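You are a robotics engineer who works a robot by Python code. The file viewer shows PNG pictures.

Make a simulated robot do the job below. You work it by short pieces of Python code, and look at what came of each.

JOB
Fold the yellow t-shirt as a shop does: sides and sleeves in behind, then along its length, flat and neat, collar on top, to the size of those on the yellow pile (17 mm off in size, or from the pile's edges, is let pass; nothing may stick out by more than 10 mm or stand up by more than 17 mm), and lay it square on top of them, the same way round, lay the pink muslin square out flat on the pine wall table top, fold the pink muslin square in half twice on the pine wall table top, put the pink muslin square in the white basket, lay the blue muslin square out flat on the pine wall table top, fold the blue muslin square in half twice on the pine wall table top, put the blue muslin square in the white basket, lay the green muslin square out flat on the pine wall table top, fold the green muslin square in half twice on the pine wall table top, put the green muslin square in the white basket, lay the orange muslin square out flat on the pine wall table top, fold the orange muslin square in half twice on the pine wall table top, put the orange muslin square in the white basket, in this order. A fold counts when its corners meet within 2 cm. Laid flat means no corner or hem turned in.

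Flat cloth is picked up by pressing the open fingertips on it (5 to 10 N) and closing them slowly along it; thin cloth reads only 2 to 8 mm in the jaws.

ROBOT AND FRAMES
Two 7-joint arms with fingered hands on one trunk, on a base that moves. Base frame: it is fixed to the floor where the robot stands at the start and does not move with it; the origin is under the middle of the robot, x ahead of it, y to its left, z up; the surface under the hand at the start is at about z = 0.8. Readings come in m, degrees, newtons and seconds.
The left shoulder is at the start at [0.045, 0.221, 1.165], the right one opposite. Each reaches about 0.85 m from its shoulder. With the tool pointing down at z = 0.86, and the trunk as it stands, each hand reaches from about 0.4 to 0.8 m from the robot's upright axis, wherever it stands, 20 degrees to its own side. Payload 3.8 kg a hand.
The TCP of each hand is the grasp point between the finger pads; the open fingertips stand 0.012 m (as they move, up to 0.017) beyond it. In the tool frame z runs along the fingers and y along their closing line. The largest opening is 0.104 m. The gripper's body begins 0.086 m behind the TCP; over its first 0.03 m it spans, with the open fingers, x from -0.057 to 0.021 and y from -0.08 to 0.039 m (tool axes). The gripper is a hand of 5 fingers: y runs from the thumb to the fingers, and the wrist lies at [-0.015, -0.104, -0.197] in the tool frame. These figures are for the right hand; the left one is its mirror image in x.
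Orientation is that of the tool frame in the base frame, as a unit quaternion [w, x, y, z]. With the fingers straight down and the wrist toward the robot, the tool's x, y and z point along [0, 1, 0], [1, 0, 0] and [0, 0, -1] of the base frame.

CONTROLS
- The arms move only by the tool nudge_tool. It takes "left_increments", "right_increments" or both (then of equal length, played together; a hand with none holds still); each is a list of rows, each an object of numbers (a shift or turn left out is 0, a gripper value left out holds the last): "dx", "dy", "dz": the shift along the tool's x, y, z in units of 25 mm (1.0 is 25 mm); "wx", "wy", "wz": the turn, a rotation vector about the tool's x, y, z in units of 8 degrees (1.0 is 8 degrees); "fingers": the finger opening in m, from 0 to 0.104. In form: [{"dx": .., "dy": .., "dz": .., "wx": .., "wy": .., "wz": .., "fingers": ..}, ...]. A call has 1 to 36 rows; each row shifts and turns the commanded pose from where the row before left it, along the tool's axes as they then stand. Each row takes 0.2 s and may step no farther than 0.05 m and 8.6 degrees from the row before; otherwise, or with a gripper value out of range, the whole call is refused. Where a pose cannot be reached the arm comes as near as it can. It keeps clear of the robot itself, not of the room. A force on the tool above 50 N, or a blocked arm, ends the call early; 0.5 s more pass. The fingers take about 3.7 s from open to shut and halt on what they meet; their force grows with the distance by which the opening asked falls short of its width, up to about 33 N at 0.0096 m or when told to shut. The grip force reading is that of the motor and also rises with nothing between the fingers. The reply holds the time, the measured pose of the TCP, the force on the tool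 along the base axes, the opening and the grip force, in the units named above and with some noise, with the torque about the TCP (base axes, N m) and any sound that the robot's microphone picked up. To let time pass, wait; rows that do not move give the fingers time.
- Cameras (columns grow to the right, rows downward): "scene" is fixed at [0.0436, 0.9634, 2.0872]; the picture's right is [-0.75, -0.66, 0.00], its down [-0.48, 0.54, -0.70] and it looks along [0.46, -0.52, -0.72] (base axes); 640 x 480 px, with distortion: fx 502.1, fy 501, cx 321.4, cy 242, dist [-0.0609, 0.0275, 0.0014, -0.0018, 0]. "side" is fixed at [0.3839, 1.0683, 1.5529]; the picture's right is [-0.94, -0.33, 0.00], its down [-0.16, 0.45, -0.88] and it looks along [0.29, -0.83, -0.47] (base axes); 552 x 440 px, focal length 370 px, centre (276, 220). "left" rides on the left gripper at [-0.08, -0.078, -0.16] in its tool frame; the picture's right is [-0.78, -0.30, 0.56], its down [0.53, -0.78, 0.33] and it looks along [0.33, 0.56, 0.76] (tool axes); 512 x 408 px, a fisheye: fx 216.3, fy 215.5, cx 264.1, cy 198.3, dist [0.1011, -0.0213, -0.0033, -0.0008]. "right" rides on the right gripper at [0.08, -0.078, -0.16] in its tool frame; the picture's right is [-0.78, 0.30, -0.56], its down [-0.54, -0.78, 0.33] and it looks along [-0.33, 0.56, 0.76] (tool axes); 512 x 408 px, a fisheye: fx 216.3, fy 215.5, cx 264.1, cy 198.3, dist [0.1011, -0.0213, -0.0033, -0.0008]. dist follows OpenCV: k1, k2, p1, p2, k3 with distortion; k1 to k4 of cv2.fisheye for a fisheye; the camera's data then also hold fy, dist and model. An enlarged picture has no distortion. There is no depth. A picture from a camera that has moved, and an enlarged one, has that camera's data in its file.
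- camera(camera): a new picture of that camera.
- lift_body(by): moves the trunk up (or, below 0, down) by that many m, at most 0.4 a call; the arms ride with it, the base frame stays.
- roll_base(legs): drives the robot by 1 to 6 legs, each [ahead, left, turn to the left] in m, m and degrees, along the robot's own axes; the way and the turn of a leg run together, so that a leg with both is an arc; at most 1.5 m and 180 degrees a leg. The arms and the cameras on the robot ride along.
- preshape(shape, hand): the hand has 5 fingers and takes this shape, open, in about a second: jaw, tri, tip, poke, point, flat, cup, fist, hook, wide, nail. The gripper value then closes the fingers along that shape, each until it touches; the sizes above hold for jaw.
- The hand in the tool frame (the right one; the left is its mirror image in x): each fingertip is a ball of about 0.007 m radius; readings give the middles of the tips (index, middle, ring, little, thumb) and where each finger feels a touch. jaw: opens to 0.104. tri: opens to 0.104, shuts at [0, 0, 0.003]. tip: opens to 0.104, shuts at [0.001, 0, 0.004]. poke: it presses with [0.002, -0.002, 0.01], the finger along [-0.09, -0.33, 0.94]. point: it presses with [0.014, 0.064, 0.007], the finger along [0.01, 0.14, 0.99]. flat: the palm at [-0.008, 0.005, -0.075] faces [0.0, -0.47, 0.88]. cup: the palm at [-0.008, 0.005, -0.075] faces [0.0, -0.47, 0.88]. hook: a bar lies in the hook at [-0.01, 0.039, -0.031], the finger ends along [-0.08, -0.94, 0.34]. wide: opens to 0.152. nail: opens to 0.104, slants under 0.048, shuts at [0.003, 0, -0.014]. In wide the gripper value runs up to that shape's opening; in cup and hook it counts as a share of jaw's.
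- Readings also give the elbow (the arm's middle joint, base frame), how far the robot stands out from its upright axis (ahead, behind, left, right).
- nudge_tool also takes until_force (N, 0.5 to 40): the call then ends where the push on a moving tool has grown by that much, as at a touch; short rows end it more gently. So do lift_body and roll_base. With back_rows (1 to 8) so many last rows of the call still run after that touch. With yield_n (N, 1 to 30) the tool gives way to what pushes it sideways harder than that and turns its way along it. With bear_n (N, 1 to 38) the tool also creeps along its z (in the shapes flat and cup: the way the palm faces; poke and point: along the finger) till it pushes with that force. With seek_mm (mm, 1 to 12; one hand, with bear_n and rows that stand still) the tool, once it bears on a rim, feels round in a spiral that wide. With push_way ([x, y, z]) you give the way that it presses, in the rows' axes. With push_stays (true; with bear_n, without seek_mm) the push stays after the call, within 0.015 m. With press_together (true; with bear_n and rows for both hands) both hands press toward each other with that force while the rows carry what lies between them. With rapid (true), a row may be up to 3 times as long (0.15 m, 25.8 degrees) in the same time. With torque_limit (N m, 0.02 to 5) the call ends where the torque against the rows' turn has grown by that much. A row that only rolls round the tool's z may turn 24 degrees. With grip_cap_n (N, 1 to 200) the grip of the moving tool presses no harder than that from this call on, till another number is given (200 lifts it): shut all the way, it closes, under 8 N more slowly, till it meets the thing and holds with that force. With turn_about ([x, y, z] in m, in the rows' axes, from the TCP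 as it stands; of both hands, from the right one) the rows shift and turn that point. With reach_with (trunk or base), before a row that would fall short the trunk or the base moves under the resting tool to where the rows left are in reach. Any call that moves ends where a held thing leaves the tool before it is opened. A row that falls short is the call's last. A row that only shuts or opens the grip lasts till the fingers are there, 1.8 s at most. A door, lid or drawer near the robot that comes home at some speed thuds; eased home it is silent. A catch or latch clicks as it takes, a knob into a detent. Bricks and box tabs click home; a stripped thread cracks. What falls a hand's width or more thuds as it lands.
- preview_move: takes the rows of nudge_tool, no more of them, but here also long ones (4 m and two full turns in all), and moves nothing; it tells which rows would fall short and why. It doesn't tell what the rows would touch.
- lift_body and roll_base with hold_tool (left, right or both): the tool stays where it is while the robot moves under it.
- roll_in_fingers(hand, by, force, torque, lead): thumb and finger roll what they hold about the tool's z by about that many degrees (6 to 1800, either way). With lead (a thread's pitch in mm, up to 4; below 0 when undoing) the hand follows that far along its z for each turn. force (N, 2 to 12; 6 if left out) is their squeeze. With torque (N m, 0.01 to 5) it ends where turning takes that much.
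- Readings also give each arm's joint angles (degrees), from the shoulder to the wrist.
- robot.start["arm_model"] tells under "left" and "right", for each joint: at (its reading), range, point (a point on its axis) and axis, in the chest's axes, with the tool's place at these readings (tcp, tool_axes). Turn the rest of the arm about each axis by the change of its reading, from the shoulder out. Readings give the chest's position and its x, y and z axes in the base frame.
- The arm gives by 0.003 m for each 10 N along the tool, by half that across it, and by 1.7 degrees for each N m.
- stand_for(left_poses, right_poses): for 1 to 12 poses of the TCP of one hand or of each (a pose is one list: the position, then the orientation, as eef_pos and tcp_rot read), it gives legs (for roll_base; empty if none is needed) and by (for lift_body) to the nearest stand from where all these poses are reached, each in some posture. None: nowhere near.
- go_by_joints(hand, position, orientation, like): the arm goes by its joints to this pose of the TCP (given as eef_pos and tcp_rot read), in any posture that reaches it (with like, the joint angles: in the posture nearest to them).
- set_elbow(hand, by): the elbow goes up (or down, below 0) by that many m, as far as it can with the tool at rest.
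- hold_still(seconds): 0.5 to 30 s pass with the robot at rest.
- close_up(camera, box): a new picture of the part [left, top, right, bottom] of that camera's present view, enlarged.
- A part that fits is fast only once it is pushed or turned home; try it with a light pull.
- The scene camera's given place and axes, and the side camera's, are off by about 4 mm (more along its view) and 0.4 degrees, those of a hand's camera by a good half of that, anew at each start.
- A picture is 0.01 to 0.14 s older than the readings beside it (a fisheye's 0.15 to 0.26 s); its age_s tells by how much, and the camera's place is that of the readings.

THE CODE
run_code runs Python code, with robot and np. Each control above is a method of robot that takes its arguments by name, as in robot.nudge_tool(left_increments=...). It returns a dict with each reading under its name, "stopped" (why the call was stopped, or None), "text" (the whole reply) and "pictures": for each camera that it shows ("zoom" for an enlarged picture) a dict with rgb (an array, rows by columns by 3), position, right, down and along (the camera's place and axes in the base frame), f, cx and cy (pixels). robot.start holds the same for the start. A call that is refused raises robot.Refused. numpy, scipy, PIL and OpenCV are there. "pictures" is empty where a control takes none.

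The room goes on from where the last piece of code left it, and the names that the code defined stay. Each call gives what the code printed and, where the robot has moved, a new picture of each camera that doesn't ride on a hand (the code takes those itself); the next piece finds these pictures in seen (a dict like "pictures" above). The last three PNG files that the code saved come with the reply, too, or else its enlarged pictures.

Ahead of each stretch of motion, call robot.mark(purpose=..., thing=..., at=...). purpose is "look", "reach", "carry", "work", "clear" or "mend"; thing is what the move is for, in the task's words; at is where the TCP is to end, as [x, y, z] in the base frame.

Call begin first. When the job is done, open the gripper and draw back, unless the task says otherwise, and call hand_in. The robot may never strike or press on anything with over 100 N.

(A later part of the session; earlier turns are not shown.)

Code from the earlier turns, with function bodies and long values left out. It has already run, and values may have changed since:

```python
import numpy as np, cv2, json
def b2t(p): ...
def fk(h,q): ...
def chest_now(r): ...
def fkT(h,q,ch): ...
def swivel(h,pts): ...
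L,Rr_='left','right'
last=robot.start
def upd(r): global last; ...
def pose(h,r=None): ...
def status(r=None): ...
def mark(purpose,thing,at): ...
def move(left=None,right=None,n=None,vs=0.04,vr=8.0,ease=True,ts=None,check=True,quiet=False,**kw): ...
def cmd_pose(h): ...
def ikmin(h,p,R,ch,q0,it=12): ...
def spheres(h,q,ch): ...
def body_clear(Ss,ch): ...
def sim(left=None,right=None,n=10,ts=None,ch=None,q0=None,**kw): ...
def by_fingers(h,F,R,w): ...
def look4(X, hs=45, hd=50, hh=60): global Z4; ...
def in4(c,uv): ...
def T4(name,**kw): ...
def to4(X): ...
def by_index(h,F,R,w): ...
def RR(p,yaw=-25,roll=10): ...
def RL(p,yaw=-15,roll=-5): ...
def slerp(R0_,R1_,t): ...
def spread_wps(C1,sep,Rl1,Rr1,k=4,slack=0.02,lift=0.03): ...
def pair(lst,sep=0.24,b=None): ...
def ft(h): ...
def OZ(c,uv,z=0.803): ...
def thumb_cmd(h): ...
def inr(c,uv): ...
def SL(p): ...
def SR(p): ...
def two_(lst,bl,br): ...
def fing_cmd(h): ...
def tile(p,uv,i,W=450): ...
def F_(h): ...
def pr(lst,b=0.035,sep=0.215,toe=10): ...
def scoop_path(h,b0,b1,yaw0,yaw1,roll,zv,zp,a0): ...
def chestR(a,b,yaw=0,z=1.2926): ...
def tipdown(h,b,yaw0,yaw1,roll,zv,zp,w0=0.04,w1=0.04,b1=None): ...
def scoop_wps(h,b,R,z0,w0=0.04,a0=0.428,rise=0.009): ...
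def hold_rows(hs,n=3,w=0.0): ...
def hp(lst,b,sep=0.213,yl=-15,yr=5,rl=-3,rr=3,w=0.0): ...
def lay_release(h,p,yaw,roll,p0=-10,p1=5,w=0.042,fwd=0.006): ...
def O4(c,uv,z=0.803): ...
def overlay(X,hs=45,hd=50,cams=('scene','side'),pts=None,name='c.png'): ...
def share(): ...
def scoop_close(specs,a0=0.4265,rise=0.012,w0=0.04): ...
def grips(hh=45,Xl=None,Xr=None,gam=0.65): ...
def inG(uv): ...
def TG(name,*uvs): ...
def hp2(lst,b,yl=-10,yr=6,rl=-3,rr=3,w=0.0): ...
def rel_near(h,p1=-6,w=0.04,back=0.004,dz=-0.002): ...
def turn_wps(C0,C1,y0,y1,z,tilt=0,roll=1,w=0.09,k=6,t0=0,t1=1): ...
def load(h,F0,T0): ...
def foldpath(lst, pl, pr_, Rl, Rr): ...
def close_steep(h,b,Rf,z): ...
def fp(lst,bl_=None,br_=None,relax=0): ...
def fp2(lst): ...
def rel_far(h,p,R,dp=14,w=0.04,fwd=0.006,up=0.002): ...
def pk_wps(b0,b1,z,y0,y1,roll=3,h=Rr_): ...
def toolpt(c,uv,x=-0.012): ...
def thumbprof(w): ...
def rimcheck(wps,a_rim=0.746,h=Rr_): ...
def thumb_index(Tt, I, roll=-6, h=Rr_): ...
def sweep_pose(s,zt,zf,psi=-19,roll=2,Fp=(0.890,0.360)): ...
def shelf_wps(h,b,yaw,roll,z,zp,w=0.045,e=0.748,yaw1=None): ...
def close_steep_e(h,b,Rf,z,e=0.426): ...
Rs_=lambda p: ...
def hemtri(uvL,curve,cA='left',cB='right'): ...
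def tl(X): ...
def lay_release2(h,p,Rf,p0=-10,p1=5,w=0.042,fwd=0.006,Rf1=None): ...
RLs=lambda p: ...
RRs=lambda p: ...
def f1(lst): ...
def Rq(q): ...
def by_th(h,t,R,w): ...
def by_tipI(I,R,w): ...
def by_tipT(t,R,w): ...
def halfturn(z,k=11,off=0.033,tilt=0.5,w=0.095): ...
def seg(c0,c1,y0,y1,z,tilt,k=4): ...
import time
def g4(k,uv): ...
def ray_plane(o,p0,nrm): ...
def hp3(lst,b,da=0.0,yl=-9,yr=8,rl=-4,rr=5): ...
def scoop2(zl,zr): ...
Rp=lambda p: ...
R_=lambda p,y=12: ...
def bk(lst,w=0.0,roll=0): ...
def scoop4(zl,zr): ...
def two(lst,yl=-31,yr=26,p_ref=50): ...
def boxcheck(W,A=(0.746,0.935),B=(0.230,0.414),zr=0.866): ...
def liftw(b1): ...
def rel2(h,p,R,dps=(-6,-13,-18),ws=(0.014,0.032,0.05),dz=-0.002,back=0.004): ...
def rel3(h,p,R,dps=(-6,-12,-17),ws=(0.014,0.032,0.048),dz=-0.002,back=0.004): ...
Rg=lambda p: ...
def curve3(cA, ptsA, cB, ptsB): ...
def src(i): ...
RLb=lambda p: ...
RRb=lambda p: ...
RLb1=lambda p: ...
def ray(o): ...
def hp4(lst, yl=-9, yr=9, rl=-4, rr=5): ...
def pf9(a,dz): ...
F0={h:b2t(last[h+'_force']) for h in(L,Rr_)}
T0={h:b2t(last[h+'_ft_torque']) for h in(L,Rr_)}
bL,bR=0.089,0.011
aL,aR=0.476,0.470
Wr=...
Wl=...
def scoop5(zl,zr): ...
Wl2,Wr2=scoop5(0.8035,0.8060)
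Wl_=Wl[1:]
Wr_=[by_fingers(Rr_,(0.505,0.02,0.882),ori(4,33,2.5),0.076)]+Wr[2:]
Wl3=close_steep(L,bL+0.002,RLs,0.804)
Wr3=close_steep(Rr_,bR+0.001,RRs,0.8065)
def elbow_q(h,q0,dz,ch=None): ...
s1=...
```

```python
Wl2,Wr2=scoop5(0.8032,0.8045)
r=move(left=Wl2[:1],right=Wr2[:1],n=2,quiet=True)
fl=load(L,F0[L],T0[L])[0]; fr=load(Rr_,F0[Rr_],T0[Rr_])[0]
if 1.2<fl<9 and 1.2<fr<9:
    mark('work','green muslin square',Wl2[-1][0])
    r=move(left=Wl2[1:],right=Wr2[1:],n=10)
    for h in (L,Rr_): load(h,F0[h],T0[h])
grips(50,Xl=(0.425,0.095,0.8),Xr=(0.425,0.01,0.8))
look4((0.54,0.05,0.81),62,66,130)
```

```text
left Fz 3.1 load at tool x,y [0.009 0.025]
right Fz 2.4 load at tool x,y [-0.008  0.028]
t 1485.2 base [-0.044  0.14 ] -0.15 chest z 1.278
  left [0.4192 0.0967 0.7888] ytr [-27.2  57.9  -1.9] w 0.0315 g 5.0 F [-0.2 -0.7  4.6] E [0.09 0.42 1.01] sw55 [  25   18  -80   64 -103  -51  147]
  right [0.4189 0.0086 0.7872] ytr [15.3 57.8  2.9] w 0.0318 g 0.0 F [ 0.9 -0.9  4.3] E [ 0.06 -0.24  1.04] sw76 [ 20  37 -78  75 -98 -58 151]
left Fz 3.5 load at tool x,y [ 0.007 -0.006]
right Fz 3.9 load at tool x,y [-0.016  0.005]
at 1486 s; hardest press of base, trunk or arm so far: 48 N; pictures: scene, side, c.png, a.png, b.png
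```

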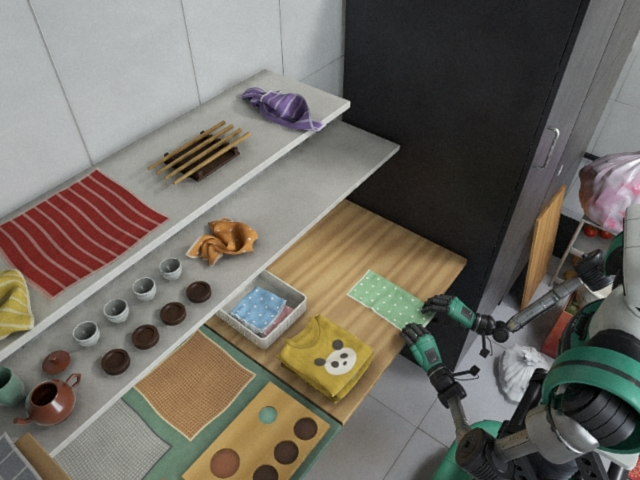

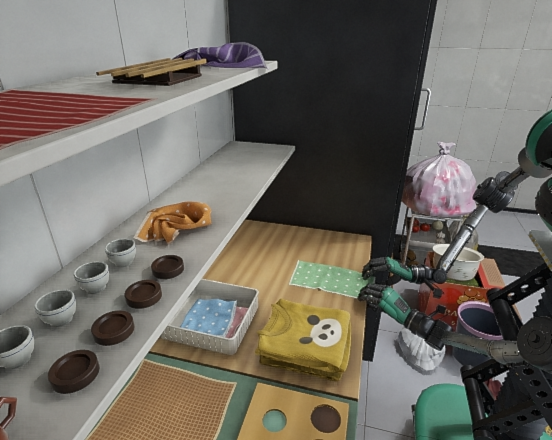

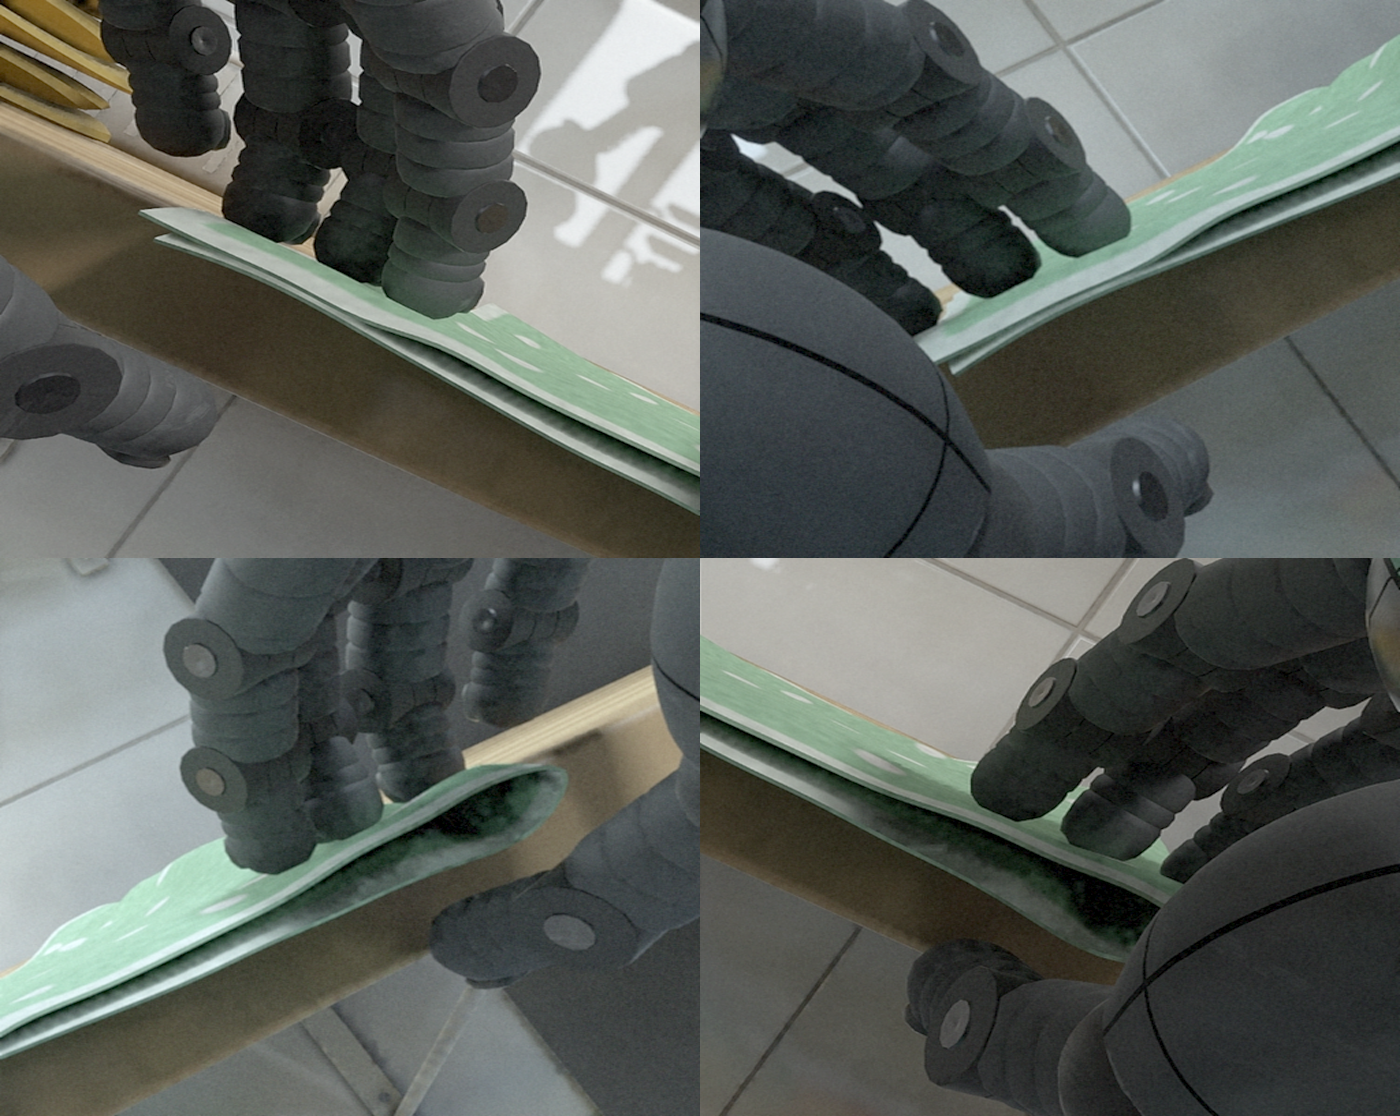

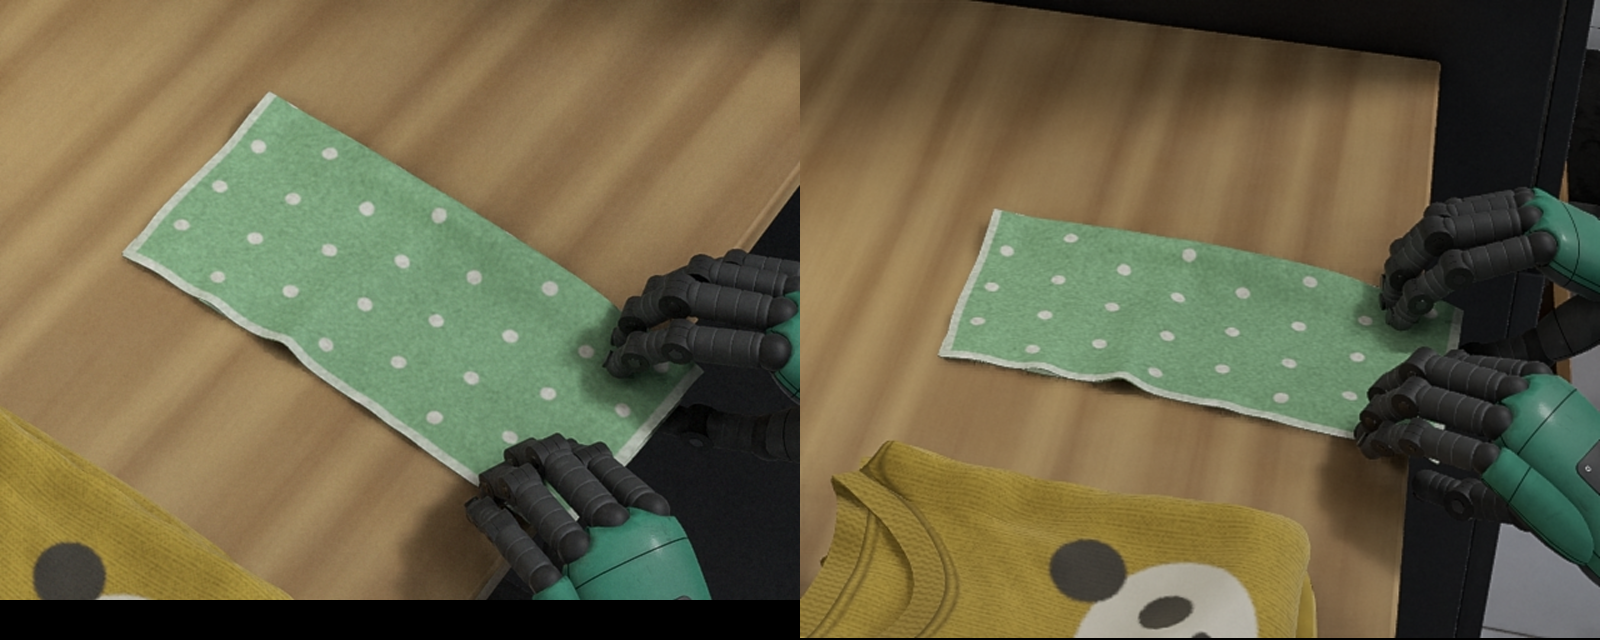

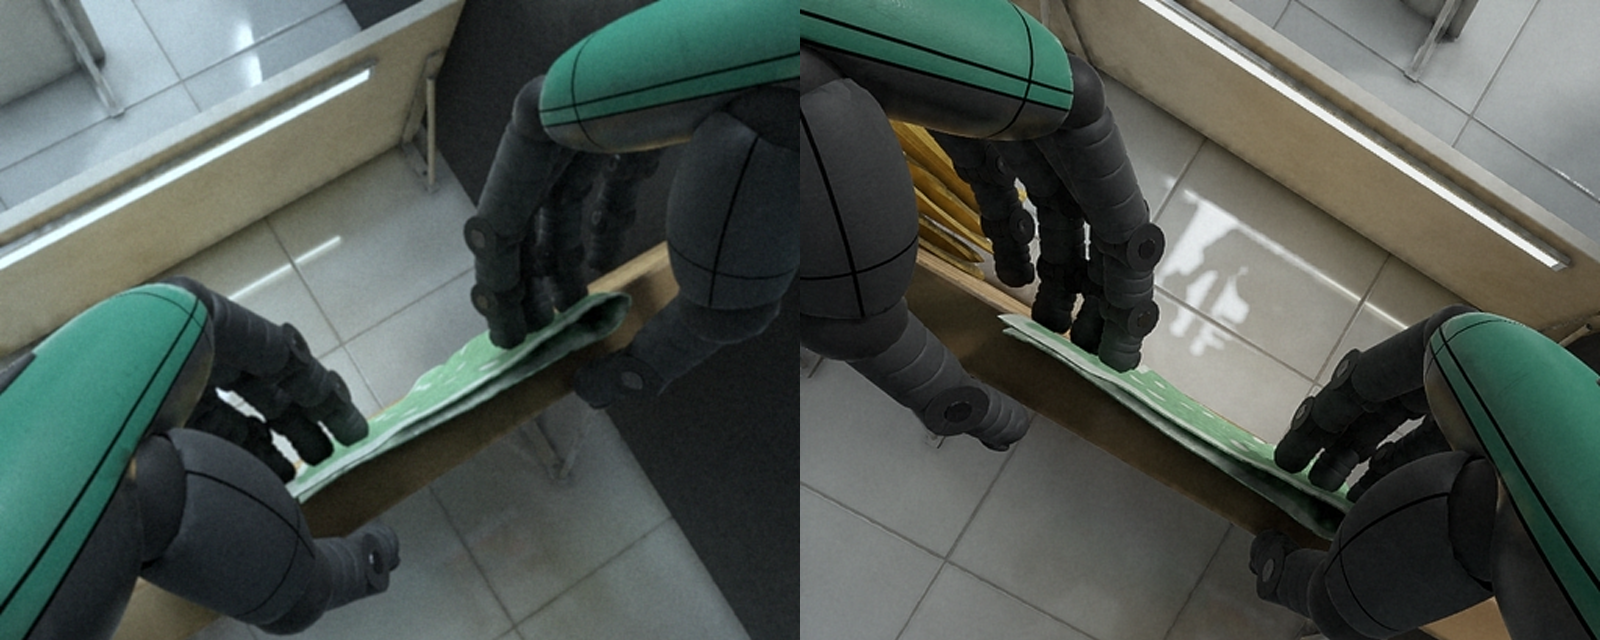

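```python
Wl3=close_steep(L,bL+0.002,RLs,0.8038); Wr3=close_steep(Rr_,bR+0.001,RRs,0.8050)
mark('reach','green muslin square',Wl3[-1][0])
r=move(left=Wl3+[Wl3[-1]],right=Wr3+[Wr3[-1]],n=12,ease=False)
time.sleep(0.8)
upd(robot.hold_still(seconds=0.5)) if False else None
grips(45)
look4((0.53,0.05,0.81),62,66,130)
```

```text
t 1488.5 base [-0.044  0.14 ] -0.15 chest z 1.278
  left [0.4187 0.0952 0.8156] ytr [-27.   50.1  -1.8] w 0.007 g 7.4 F [-1.2 -0.3  0.9] E [0.08 0.45 1.02] sw49 [ 22  24 -74  80 -89 -39 128]
  right [0.4175 0.0104 0.8163] ytr [14.7 50.1  2.9] w 0.0053 g 6.0 F [ 0.3 -0.4  0.4] E [ 0.05 -0.27  1.06] sw75 [ 20  45 -75  91 -84 -49 136]
at 1488 s; hardest press of base, trunk or arm so far: 48 N; pictures: scene, side, c.png, a.png, b.png
```

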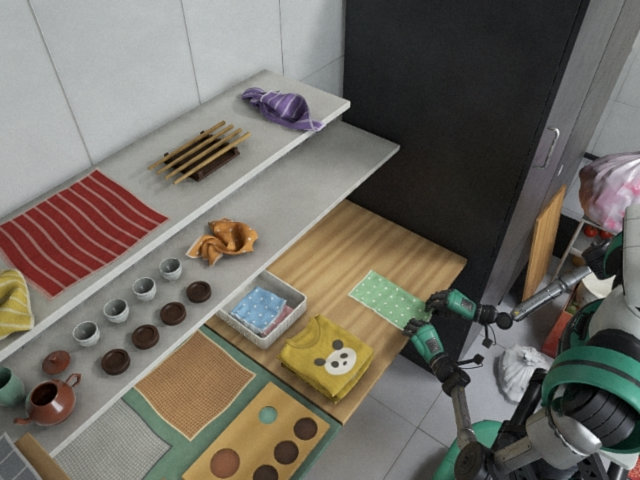

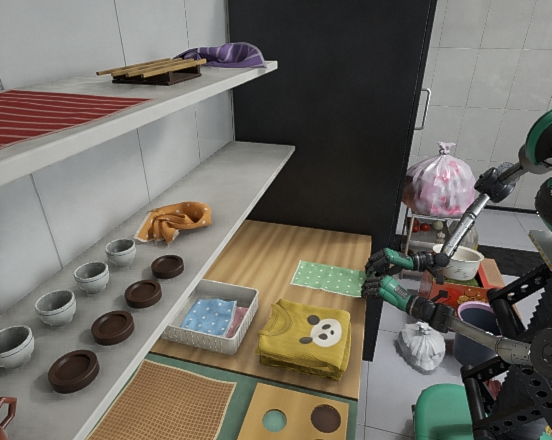

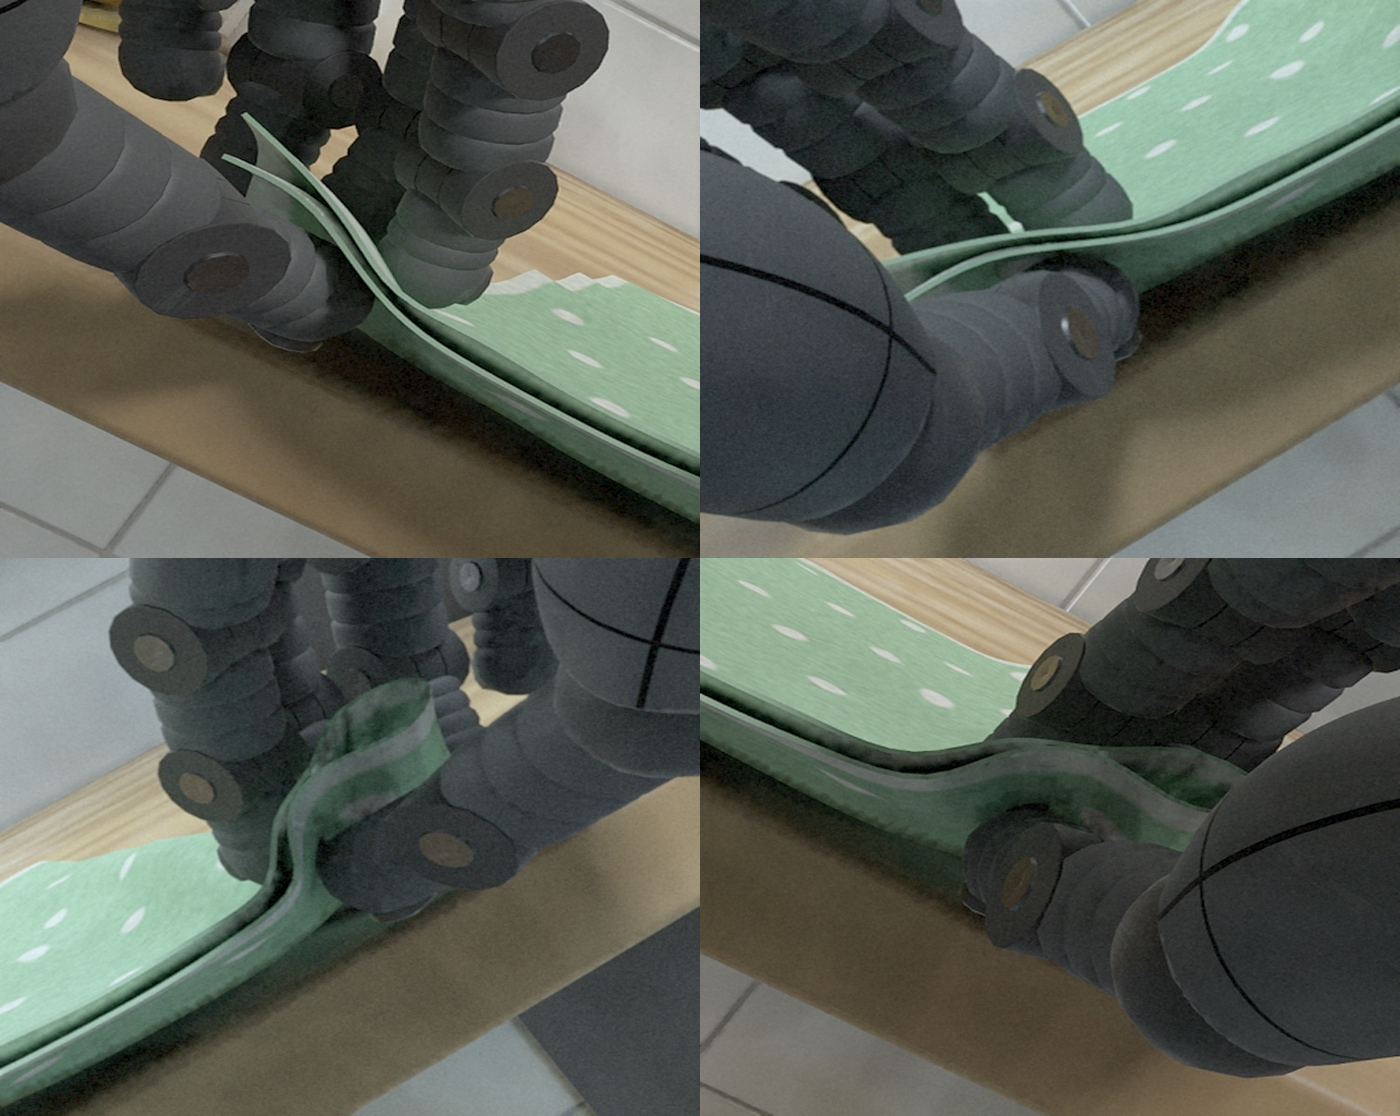

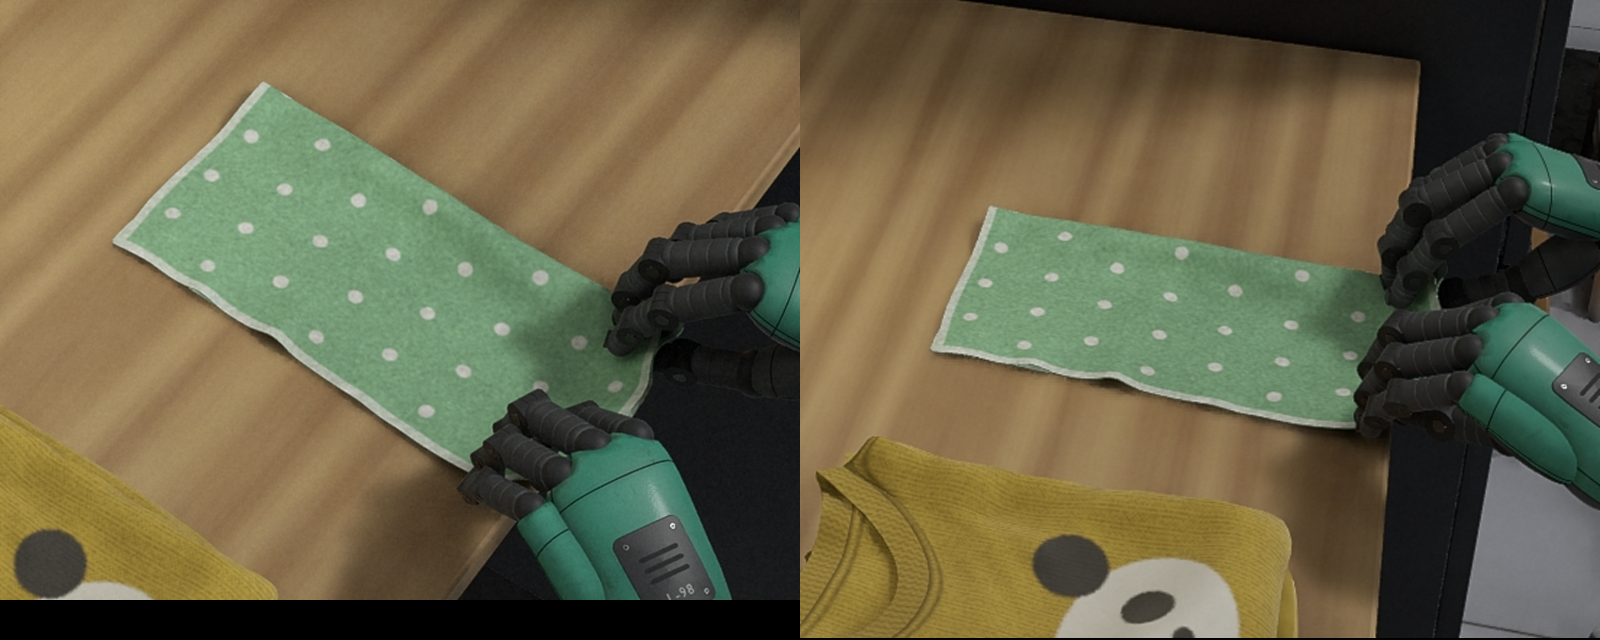

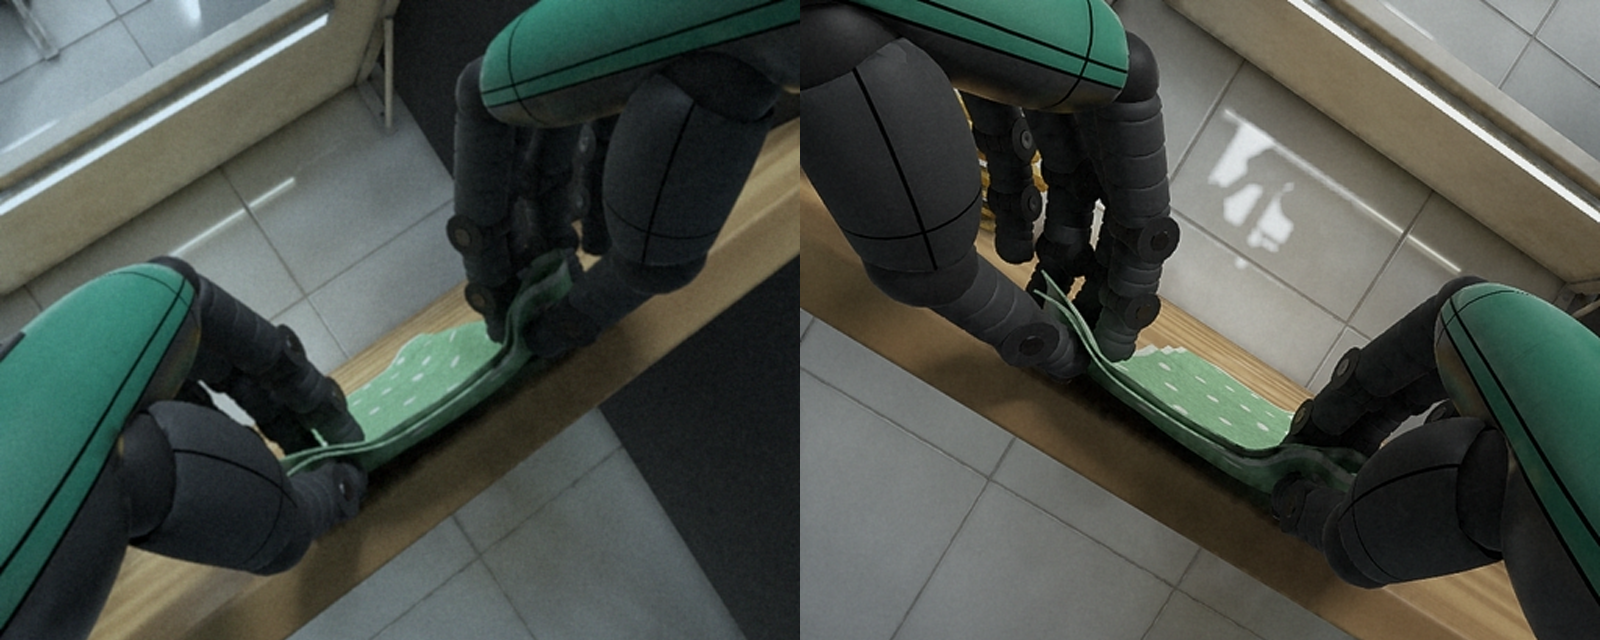

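```python
FR_=T4('far fold',scene=(264,83),side=(990,207)); FL_=T4('far open',scene=(112,242),side=(932,349))
O4('scene',(440,452),0.804); O4('scene',(560,263),0.808); O4('scene',(400,166),0.808); O4('scene',(300,360),0.804)
(pl_,Rl_s),(pr_,Rr_s)=cmd_pose(L),cmd_pose(Rr_); PL=(pl_[1],-0.002); PR=(pr_[1],0.000); print(PL,PR)
W=fp2([(0.418,0.817,0,0,0,0),(0.424,0.843,-7,0,0,0),(0.436,0.882,-19,0,0,0),(0.456,0.910,-32,0,0,0)])
e=sim(**W,n=12); print({k:v for k,v in e[2].items() if v[0]<0.06})
if e[1][0]>0.004:
    mark('work','green muslin square',(0.456,0.053,0.91))
    r=move(**W,n=16,ease=False,ts=[4/16,8/16,12/16,1])
    time.sleep(0.5)
    look4((0.52,0.05,0.85),62,66,130)
```

```text
far fold [ 0.6627 -0.0284  0.8089] [array([ 0., -0.]), array([0.2, 0.1])]
far open [0.6666 0.1041 0.8046] [array([ 0., -0.]), array([0.3, 0.1])]
scene (440, 452) [0.4686 0.1119 0.804 ]
scene (560, 263) [ 0.479  -0.0196  0.808 ]
scene (400, 166) [ 0.576  -0.0244  0.808 ]
scene (300, 360) [0.5512 0.1074 0.804 ]
(np.float64(0.09521421188863566), -0.002) (np.float64(0.010363790955515432), 0.0)
err {'left': 0, 'right': 0} arm-arm (0.012, 'cam', 'cam', 11) {}
   left [ 46.  33. -76. 100.   5. -40.  75.] sw65 E [0.16 0.49 1.1 ]
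   right [ 47.  56. -76. 112.   5. -40.  81.] sw80 E [ 0.11 -0.31  1.15]
{('left', 'table'): (0.046, 'knuck', 0), ('right', 'table'): (0.053, 'knuck', 0)}
t 1492.1 base [-0.044  0.14 ] -0.15 chest z 1.278
  left [0.456  0.095  0.9081] ytr [-22.3  20.5 -15.6] w 0.0 g 14.3 F [-0.3 -0.5  0.8] E [0.16 0.49 1.09] sw64 [ 46  32 -75 100   5 -40  74]
  right [0.4564 0.0108 0.9102] ytr [11.1 18.6 10.3] w 0.0014 g 6.5 F [ 0.3 -0.3  0.5] E [ 0.11 -0.31  1.15] sw80 [ 46  56 -75 112   5 -40  80]
at 1492 s; hardest press of base, trunk or arm so far: 48 N; pictures: scene, side, a.png, b.png
```

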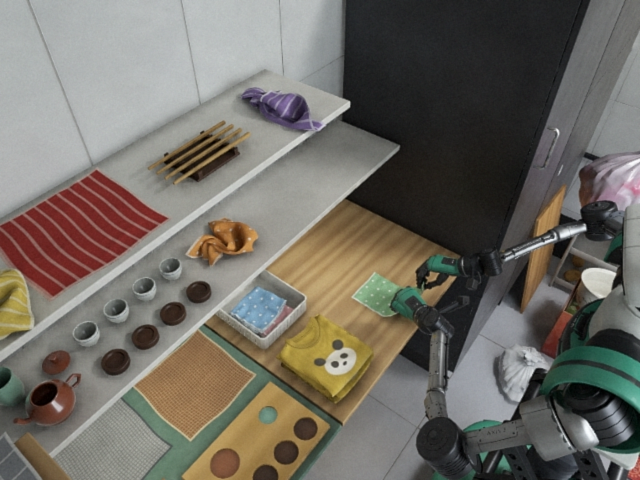

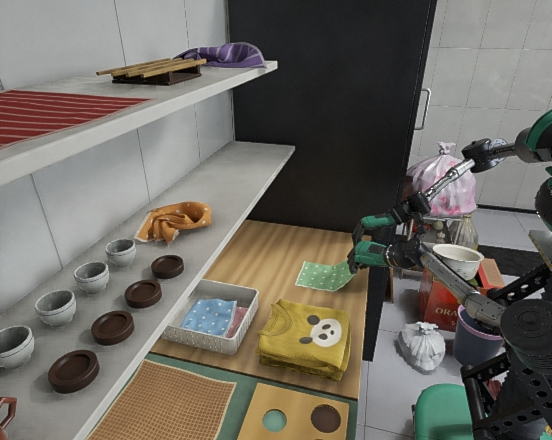

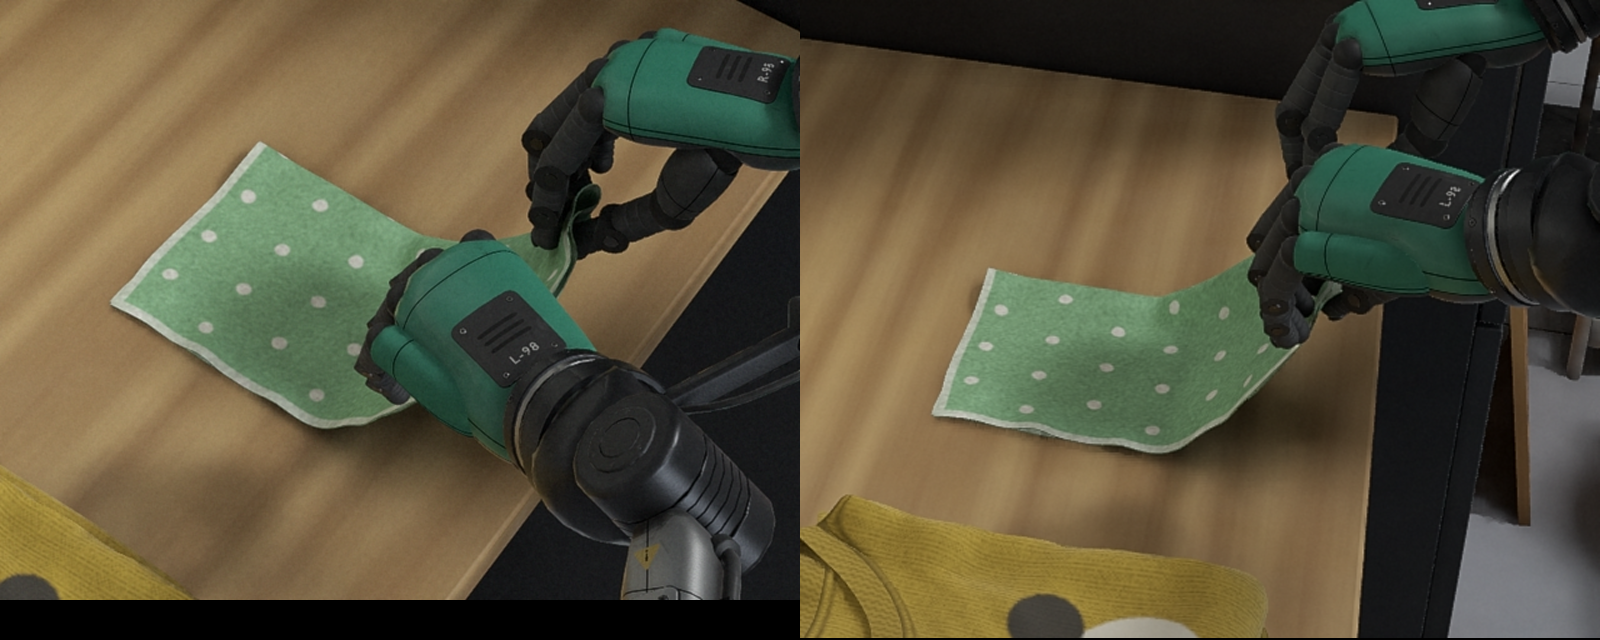

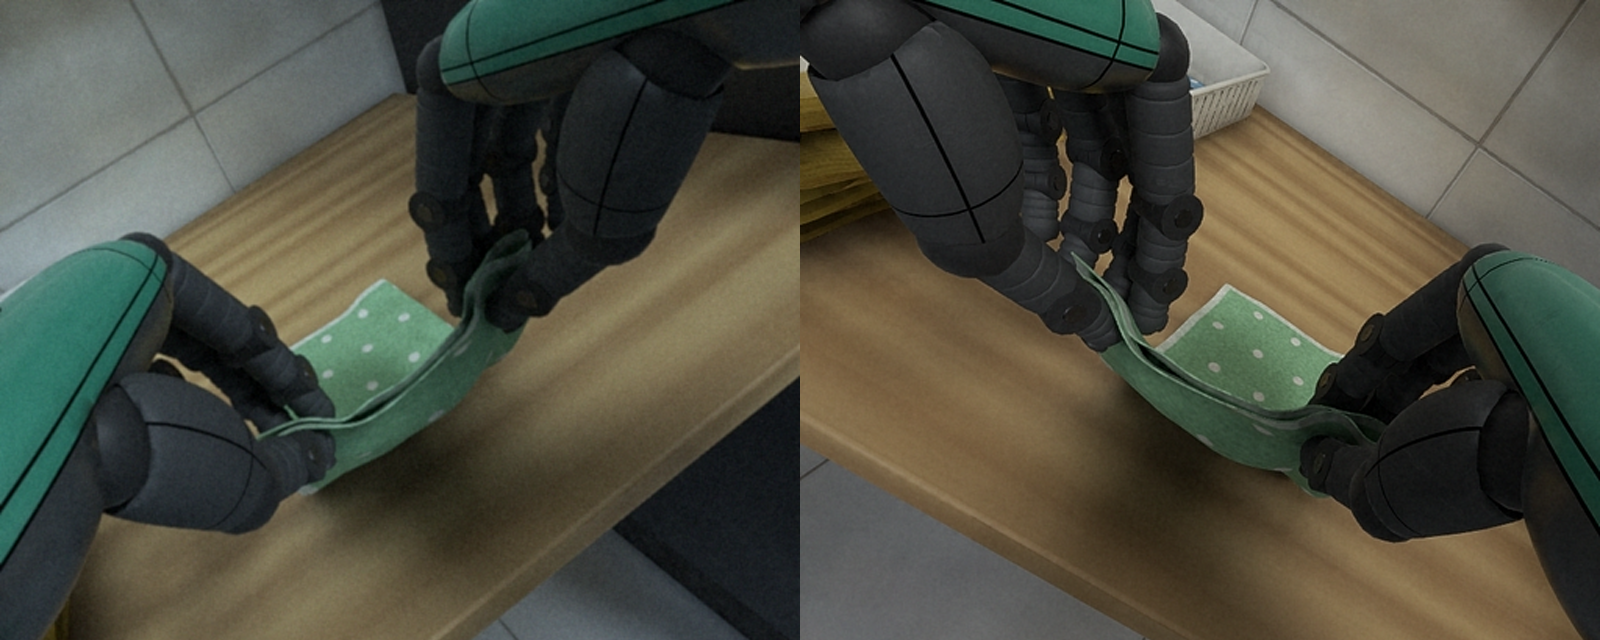

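```python
FR_=T4('far fold',scene=(260,142),side=(988,268)); FL_=T4('far open',scene=(110,302),side=(932,414))
for nm,s_,d_ in (('a1',(205,328),(1026,409)),('a2',(279,343),(1094,405)),('a3',(316,396),(1152,430)),('b1',(247,197),(1001,310)),('b2',(320,205),(1065,299)),('b3',(356,262),(1118,331))): T4(nm,scene=s_,side=d_)
p,R=pose(L); X=T4('left tip',left=(256,440),right=(1072,252)); print(R.T@(X-p))
p,R=pose(Rr_); X=ray_plane(in4('left',(527,230)),p,R[:,1]); print(R.T@(X-p)); X=ray_plane(in4('left',(480,265)),p,R[:,1]); print(R.T@(X-p))
grips(50)
```

```text
far fold [ 0.6482 -0.0271  0.8093] [array([-0.1, -0.2]), array([0.4, 0.2])]
far open [0.6526 0.1029 0.8018] [array([0.1, 0.1]), array([0.1, 0. ])]
a1 [0.6046 0.0888 0.8041] [array([-0. , -0.1]), array([0.3, 0.1])]
a2 [0.5709 0.0723 0.8014] [array([0.2, 0.2]), array([ 0.1, -0. ])]
a3 [0.5374 0.0916 0.8061] [array([-0.1, -0.3]), array([0.4, 0.3])]
b1 [0.6344 0.0055 0.8051] [array([0.1, 0.1]), array([0.1, 0. ])]
b2 [ 0.6008 -0.0116  0.8071] [array([0.1, 0. ]), array([0.2, 0.1])]
b3 [0.5675 0.0062 0.8034] [array([-0.2, -0.3]), array([0.4, 0.3])]
left tip [0.4362 0.1086 0.9403] [array([-1. , -1.4]), array([-1. ,  1.4])]
[-0.0037 -0.0107 -0.0386]
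[-0.0137 -0.     -0.025 ]
[ 0.0109 -0.     -0.0236]
at 1492 s; hardest press of base, trunk or arm so far: 48 N; pictures: c.png
```

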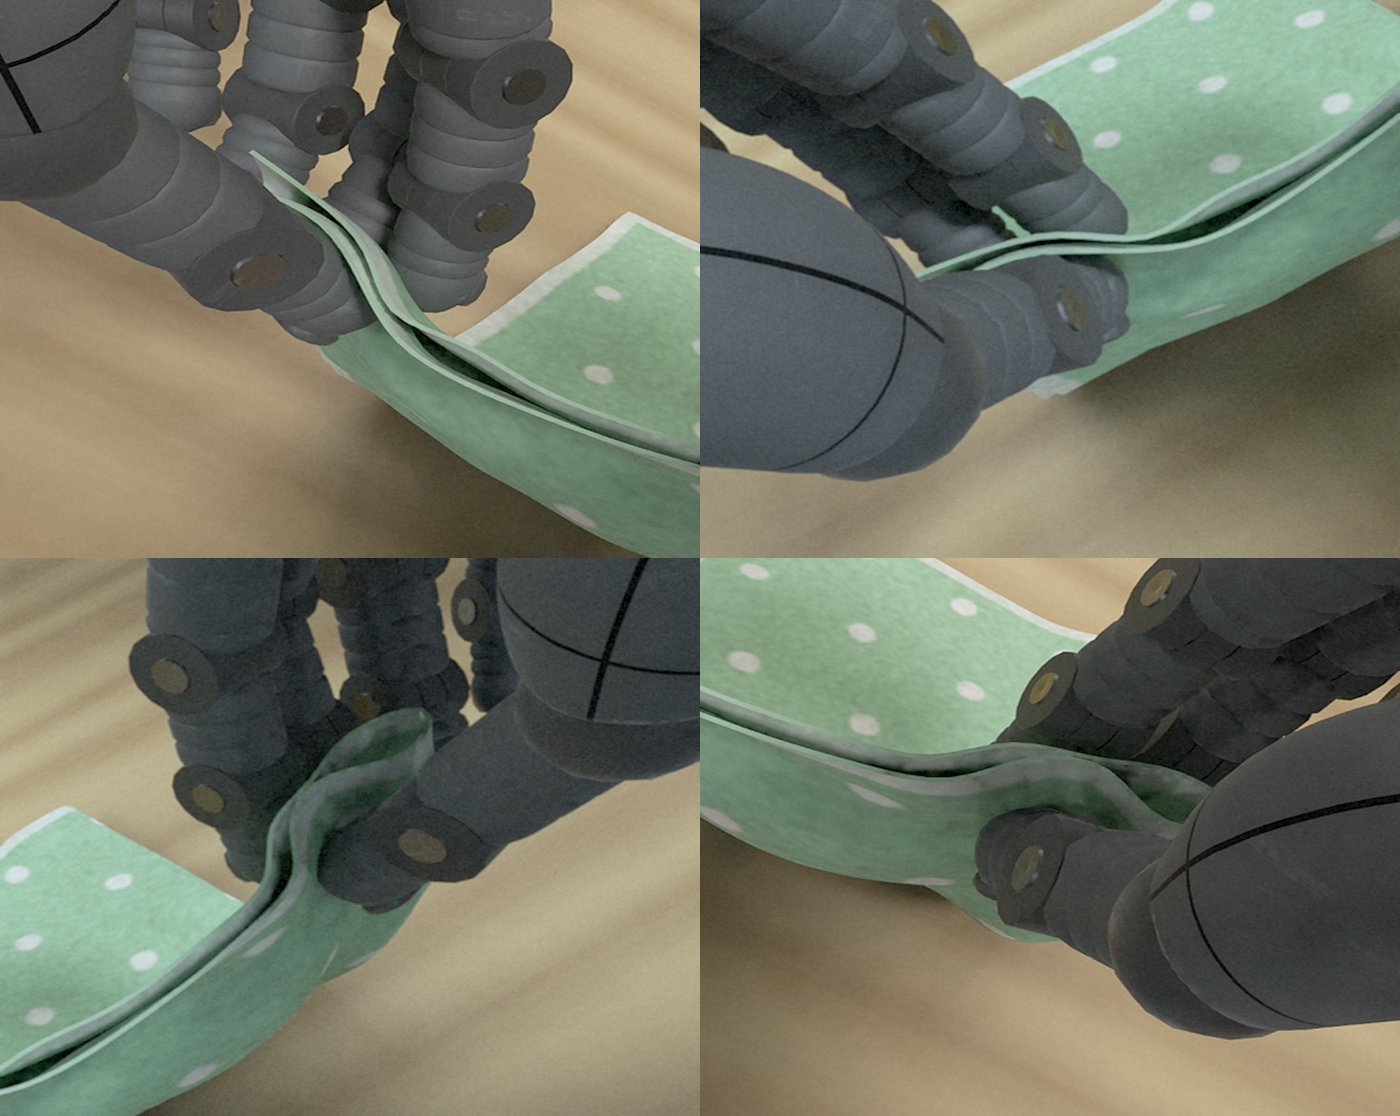

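```python
lst=[(0.49,0.916,-37,0,0,-0.003),((0.527,0.528),0.909,-43,0,0,-0.006),((0.564,0.564),0.881,-49,0,0,-0.009),((0.591,0.590),0.855,-53,0,0,-0.011),((0.603,0.601),0.842,-55,0,0,-0.011)]
W=fp2(lst); e=sim(**W,n=16); print({k:v for k,v in e[2].items() if v[0]<0.08})
Wf=fp2([((0.608,0.606),0.835,-56,0,0,-0.011)]); s6=sim(**Wf,n=4,q0=e[3])
if min(e[1][0],s6[1][0])>0.004 and e[2][(Rr_,'fridge')][0]>0.03:
    mark('work','green muslin square',(0.605,0.042,0.84))
    r=move(**W,n=18)
    time.sleep(0.5)
    look4((0.585,0.04,0.82),42,45,120)
```

```text
err {'left': 0.0128, 'right': 0.0001} arm-arm (0.012, 'cam', 'cam', 13) {}
   left [ 65.  -8. -72.  13.  89. -32.  -3.] sw66 E [0.23 0.29 1.16]
   right [ 65.  22. -82.  44.  78. -36.  19.] sw82 E [ 0.23 -0.17  1.15]
{('left', 'table'): (0.052, 'knuck', 15), ('right', 'fridge'): (0.076, 'elbow', 11), ('right', 'table'): (0.055, 'knuck', 15)}
err {'left': 0.0218, 'right': 0.0002} arm-arm (0.016, 'cam', 'cam', 0) {}
   left [ 64.  -6. -73.  16.  87. -32.   1.] sw66 E [0.23 0.3  1.15]
   right [ 65.  18. -81.  37.  81. -36.  13.] sw81 E [ 0.23 -0.15  1.15]
left hand would fall short: row 17, 18 (row 17: the arm is stretched; short by 0.006 m and 1.0 degrees; the last pose is in reach with the trunk moved by -0.15 m; with reach_with the robot looks for a place from which the rows are in reach)
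Traceback (most recent call last):
  File "code651", line 6, in <module>
    r=move(**W,n=18)
  File "code13", line 69, in move
    if 'every row is in reach' not in t: print(t); raise Exception('out of reach')
                                                   ^^^^^^^^^^^^^^^^^^^^^^^^^^^^^^^
Exception: out of reach
at 1492 s; hardest press of base, trunk or arm so far: 48 N; pictures: scene, side
```

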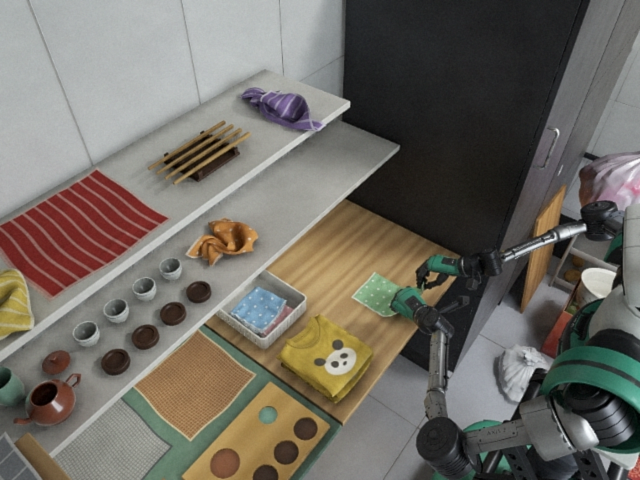

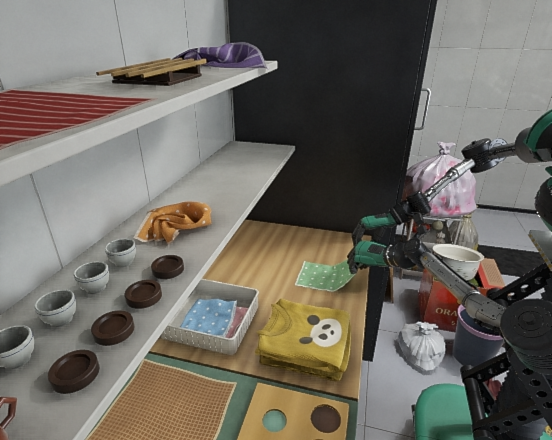

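```python
W=fp2([(0.416,0.908,-30,0,0,-0.001)]); e=sim(**W,n=6); print({k:v for k,v in e[2].items() if v[0]<0.06})
mark('work','green muslin square',(0.416,0.052,0.908))
r=move(**W,n=6)
time.sleep(0.3)
look4((0.52,0.05,0.83),55,60,130)
```

```text
err {'left': 0.0002, 'right': 0.0002} arm-arm (0.011, 'cam', 'cam', 0) {}
   left [ 40.  35. -75. 108.  -4. -43.  78.] sw61 E [0.14 0.5  1.08]
   right [ 39.  60. -74. 119.  -5. -43.  87.] sw80 E [ 0.08 -0.32  1.15]
{}
t 1494.0 base [-0.044  0.14 ] -0.15 chest z 1.279
  left [0.4159 0.0942 0.9054] ytr [-22.9  22.5 -14.8] w 0.0 g 14.0 F [-0.3 -0.6  0.9] E [0.14 0.5  1.08] sw62 [ 41  35 -76 108  -4 -43  79]
  right [0.4153 0.0089 0.9078] ytr [11.4 21.1  9.8] w 0.0014 g 6.3 F [ 0.3 -0.   0.4] E [ 0.08 -0.32  1.15] sw80 [ 40  60 -75 119  -6 -42  88]
at 1497 s; hardest press of base, trunk or arm so far: 48 N; pictures: scene, side, a.png, b.png
```

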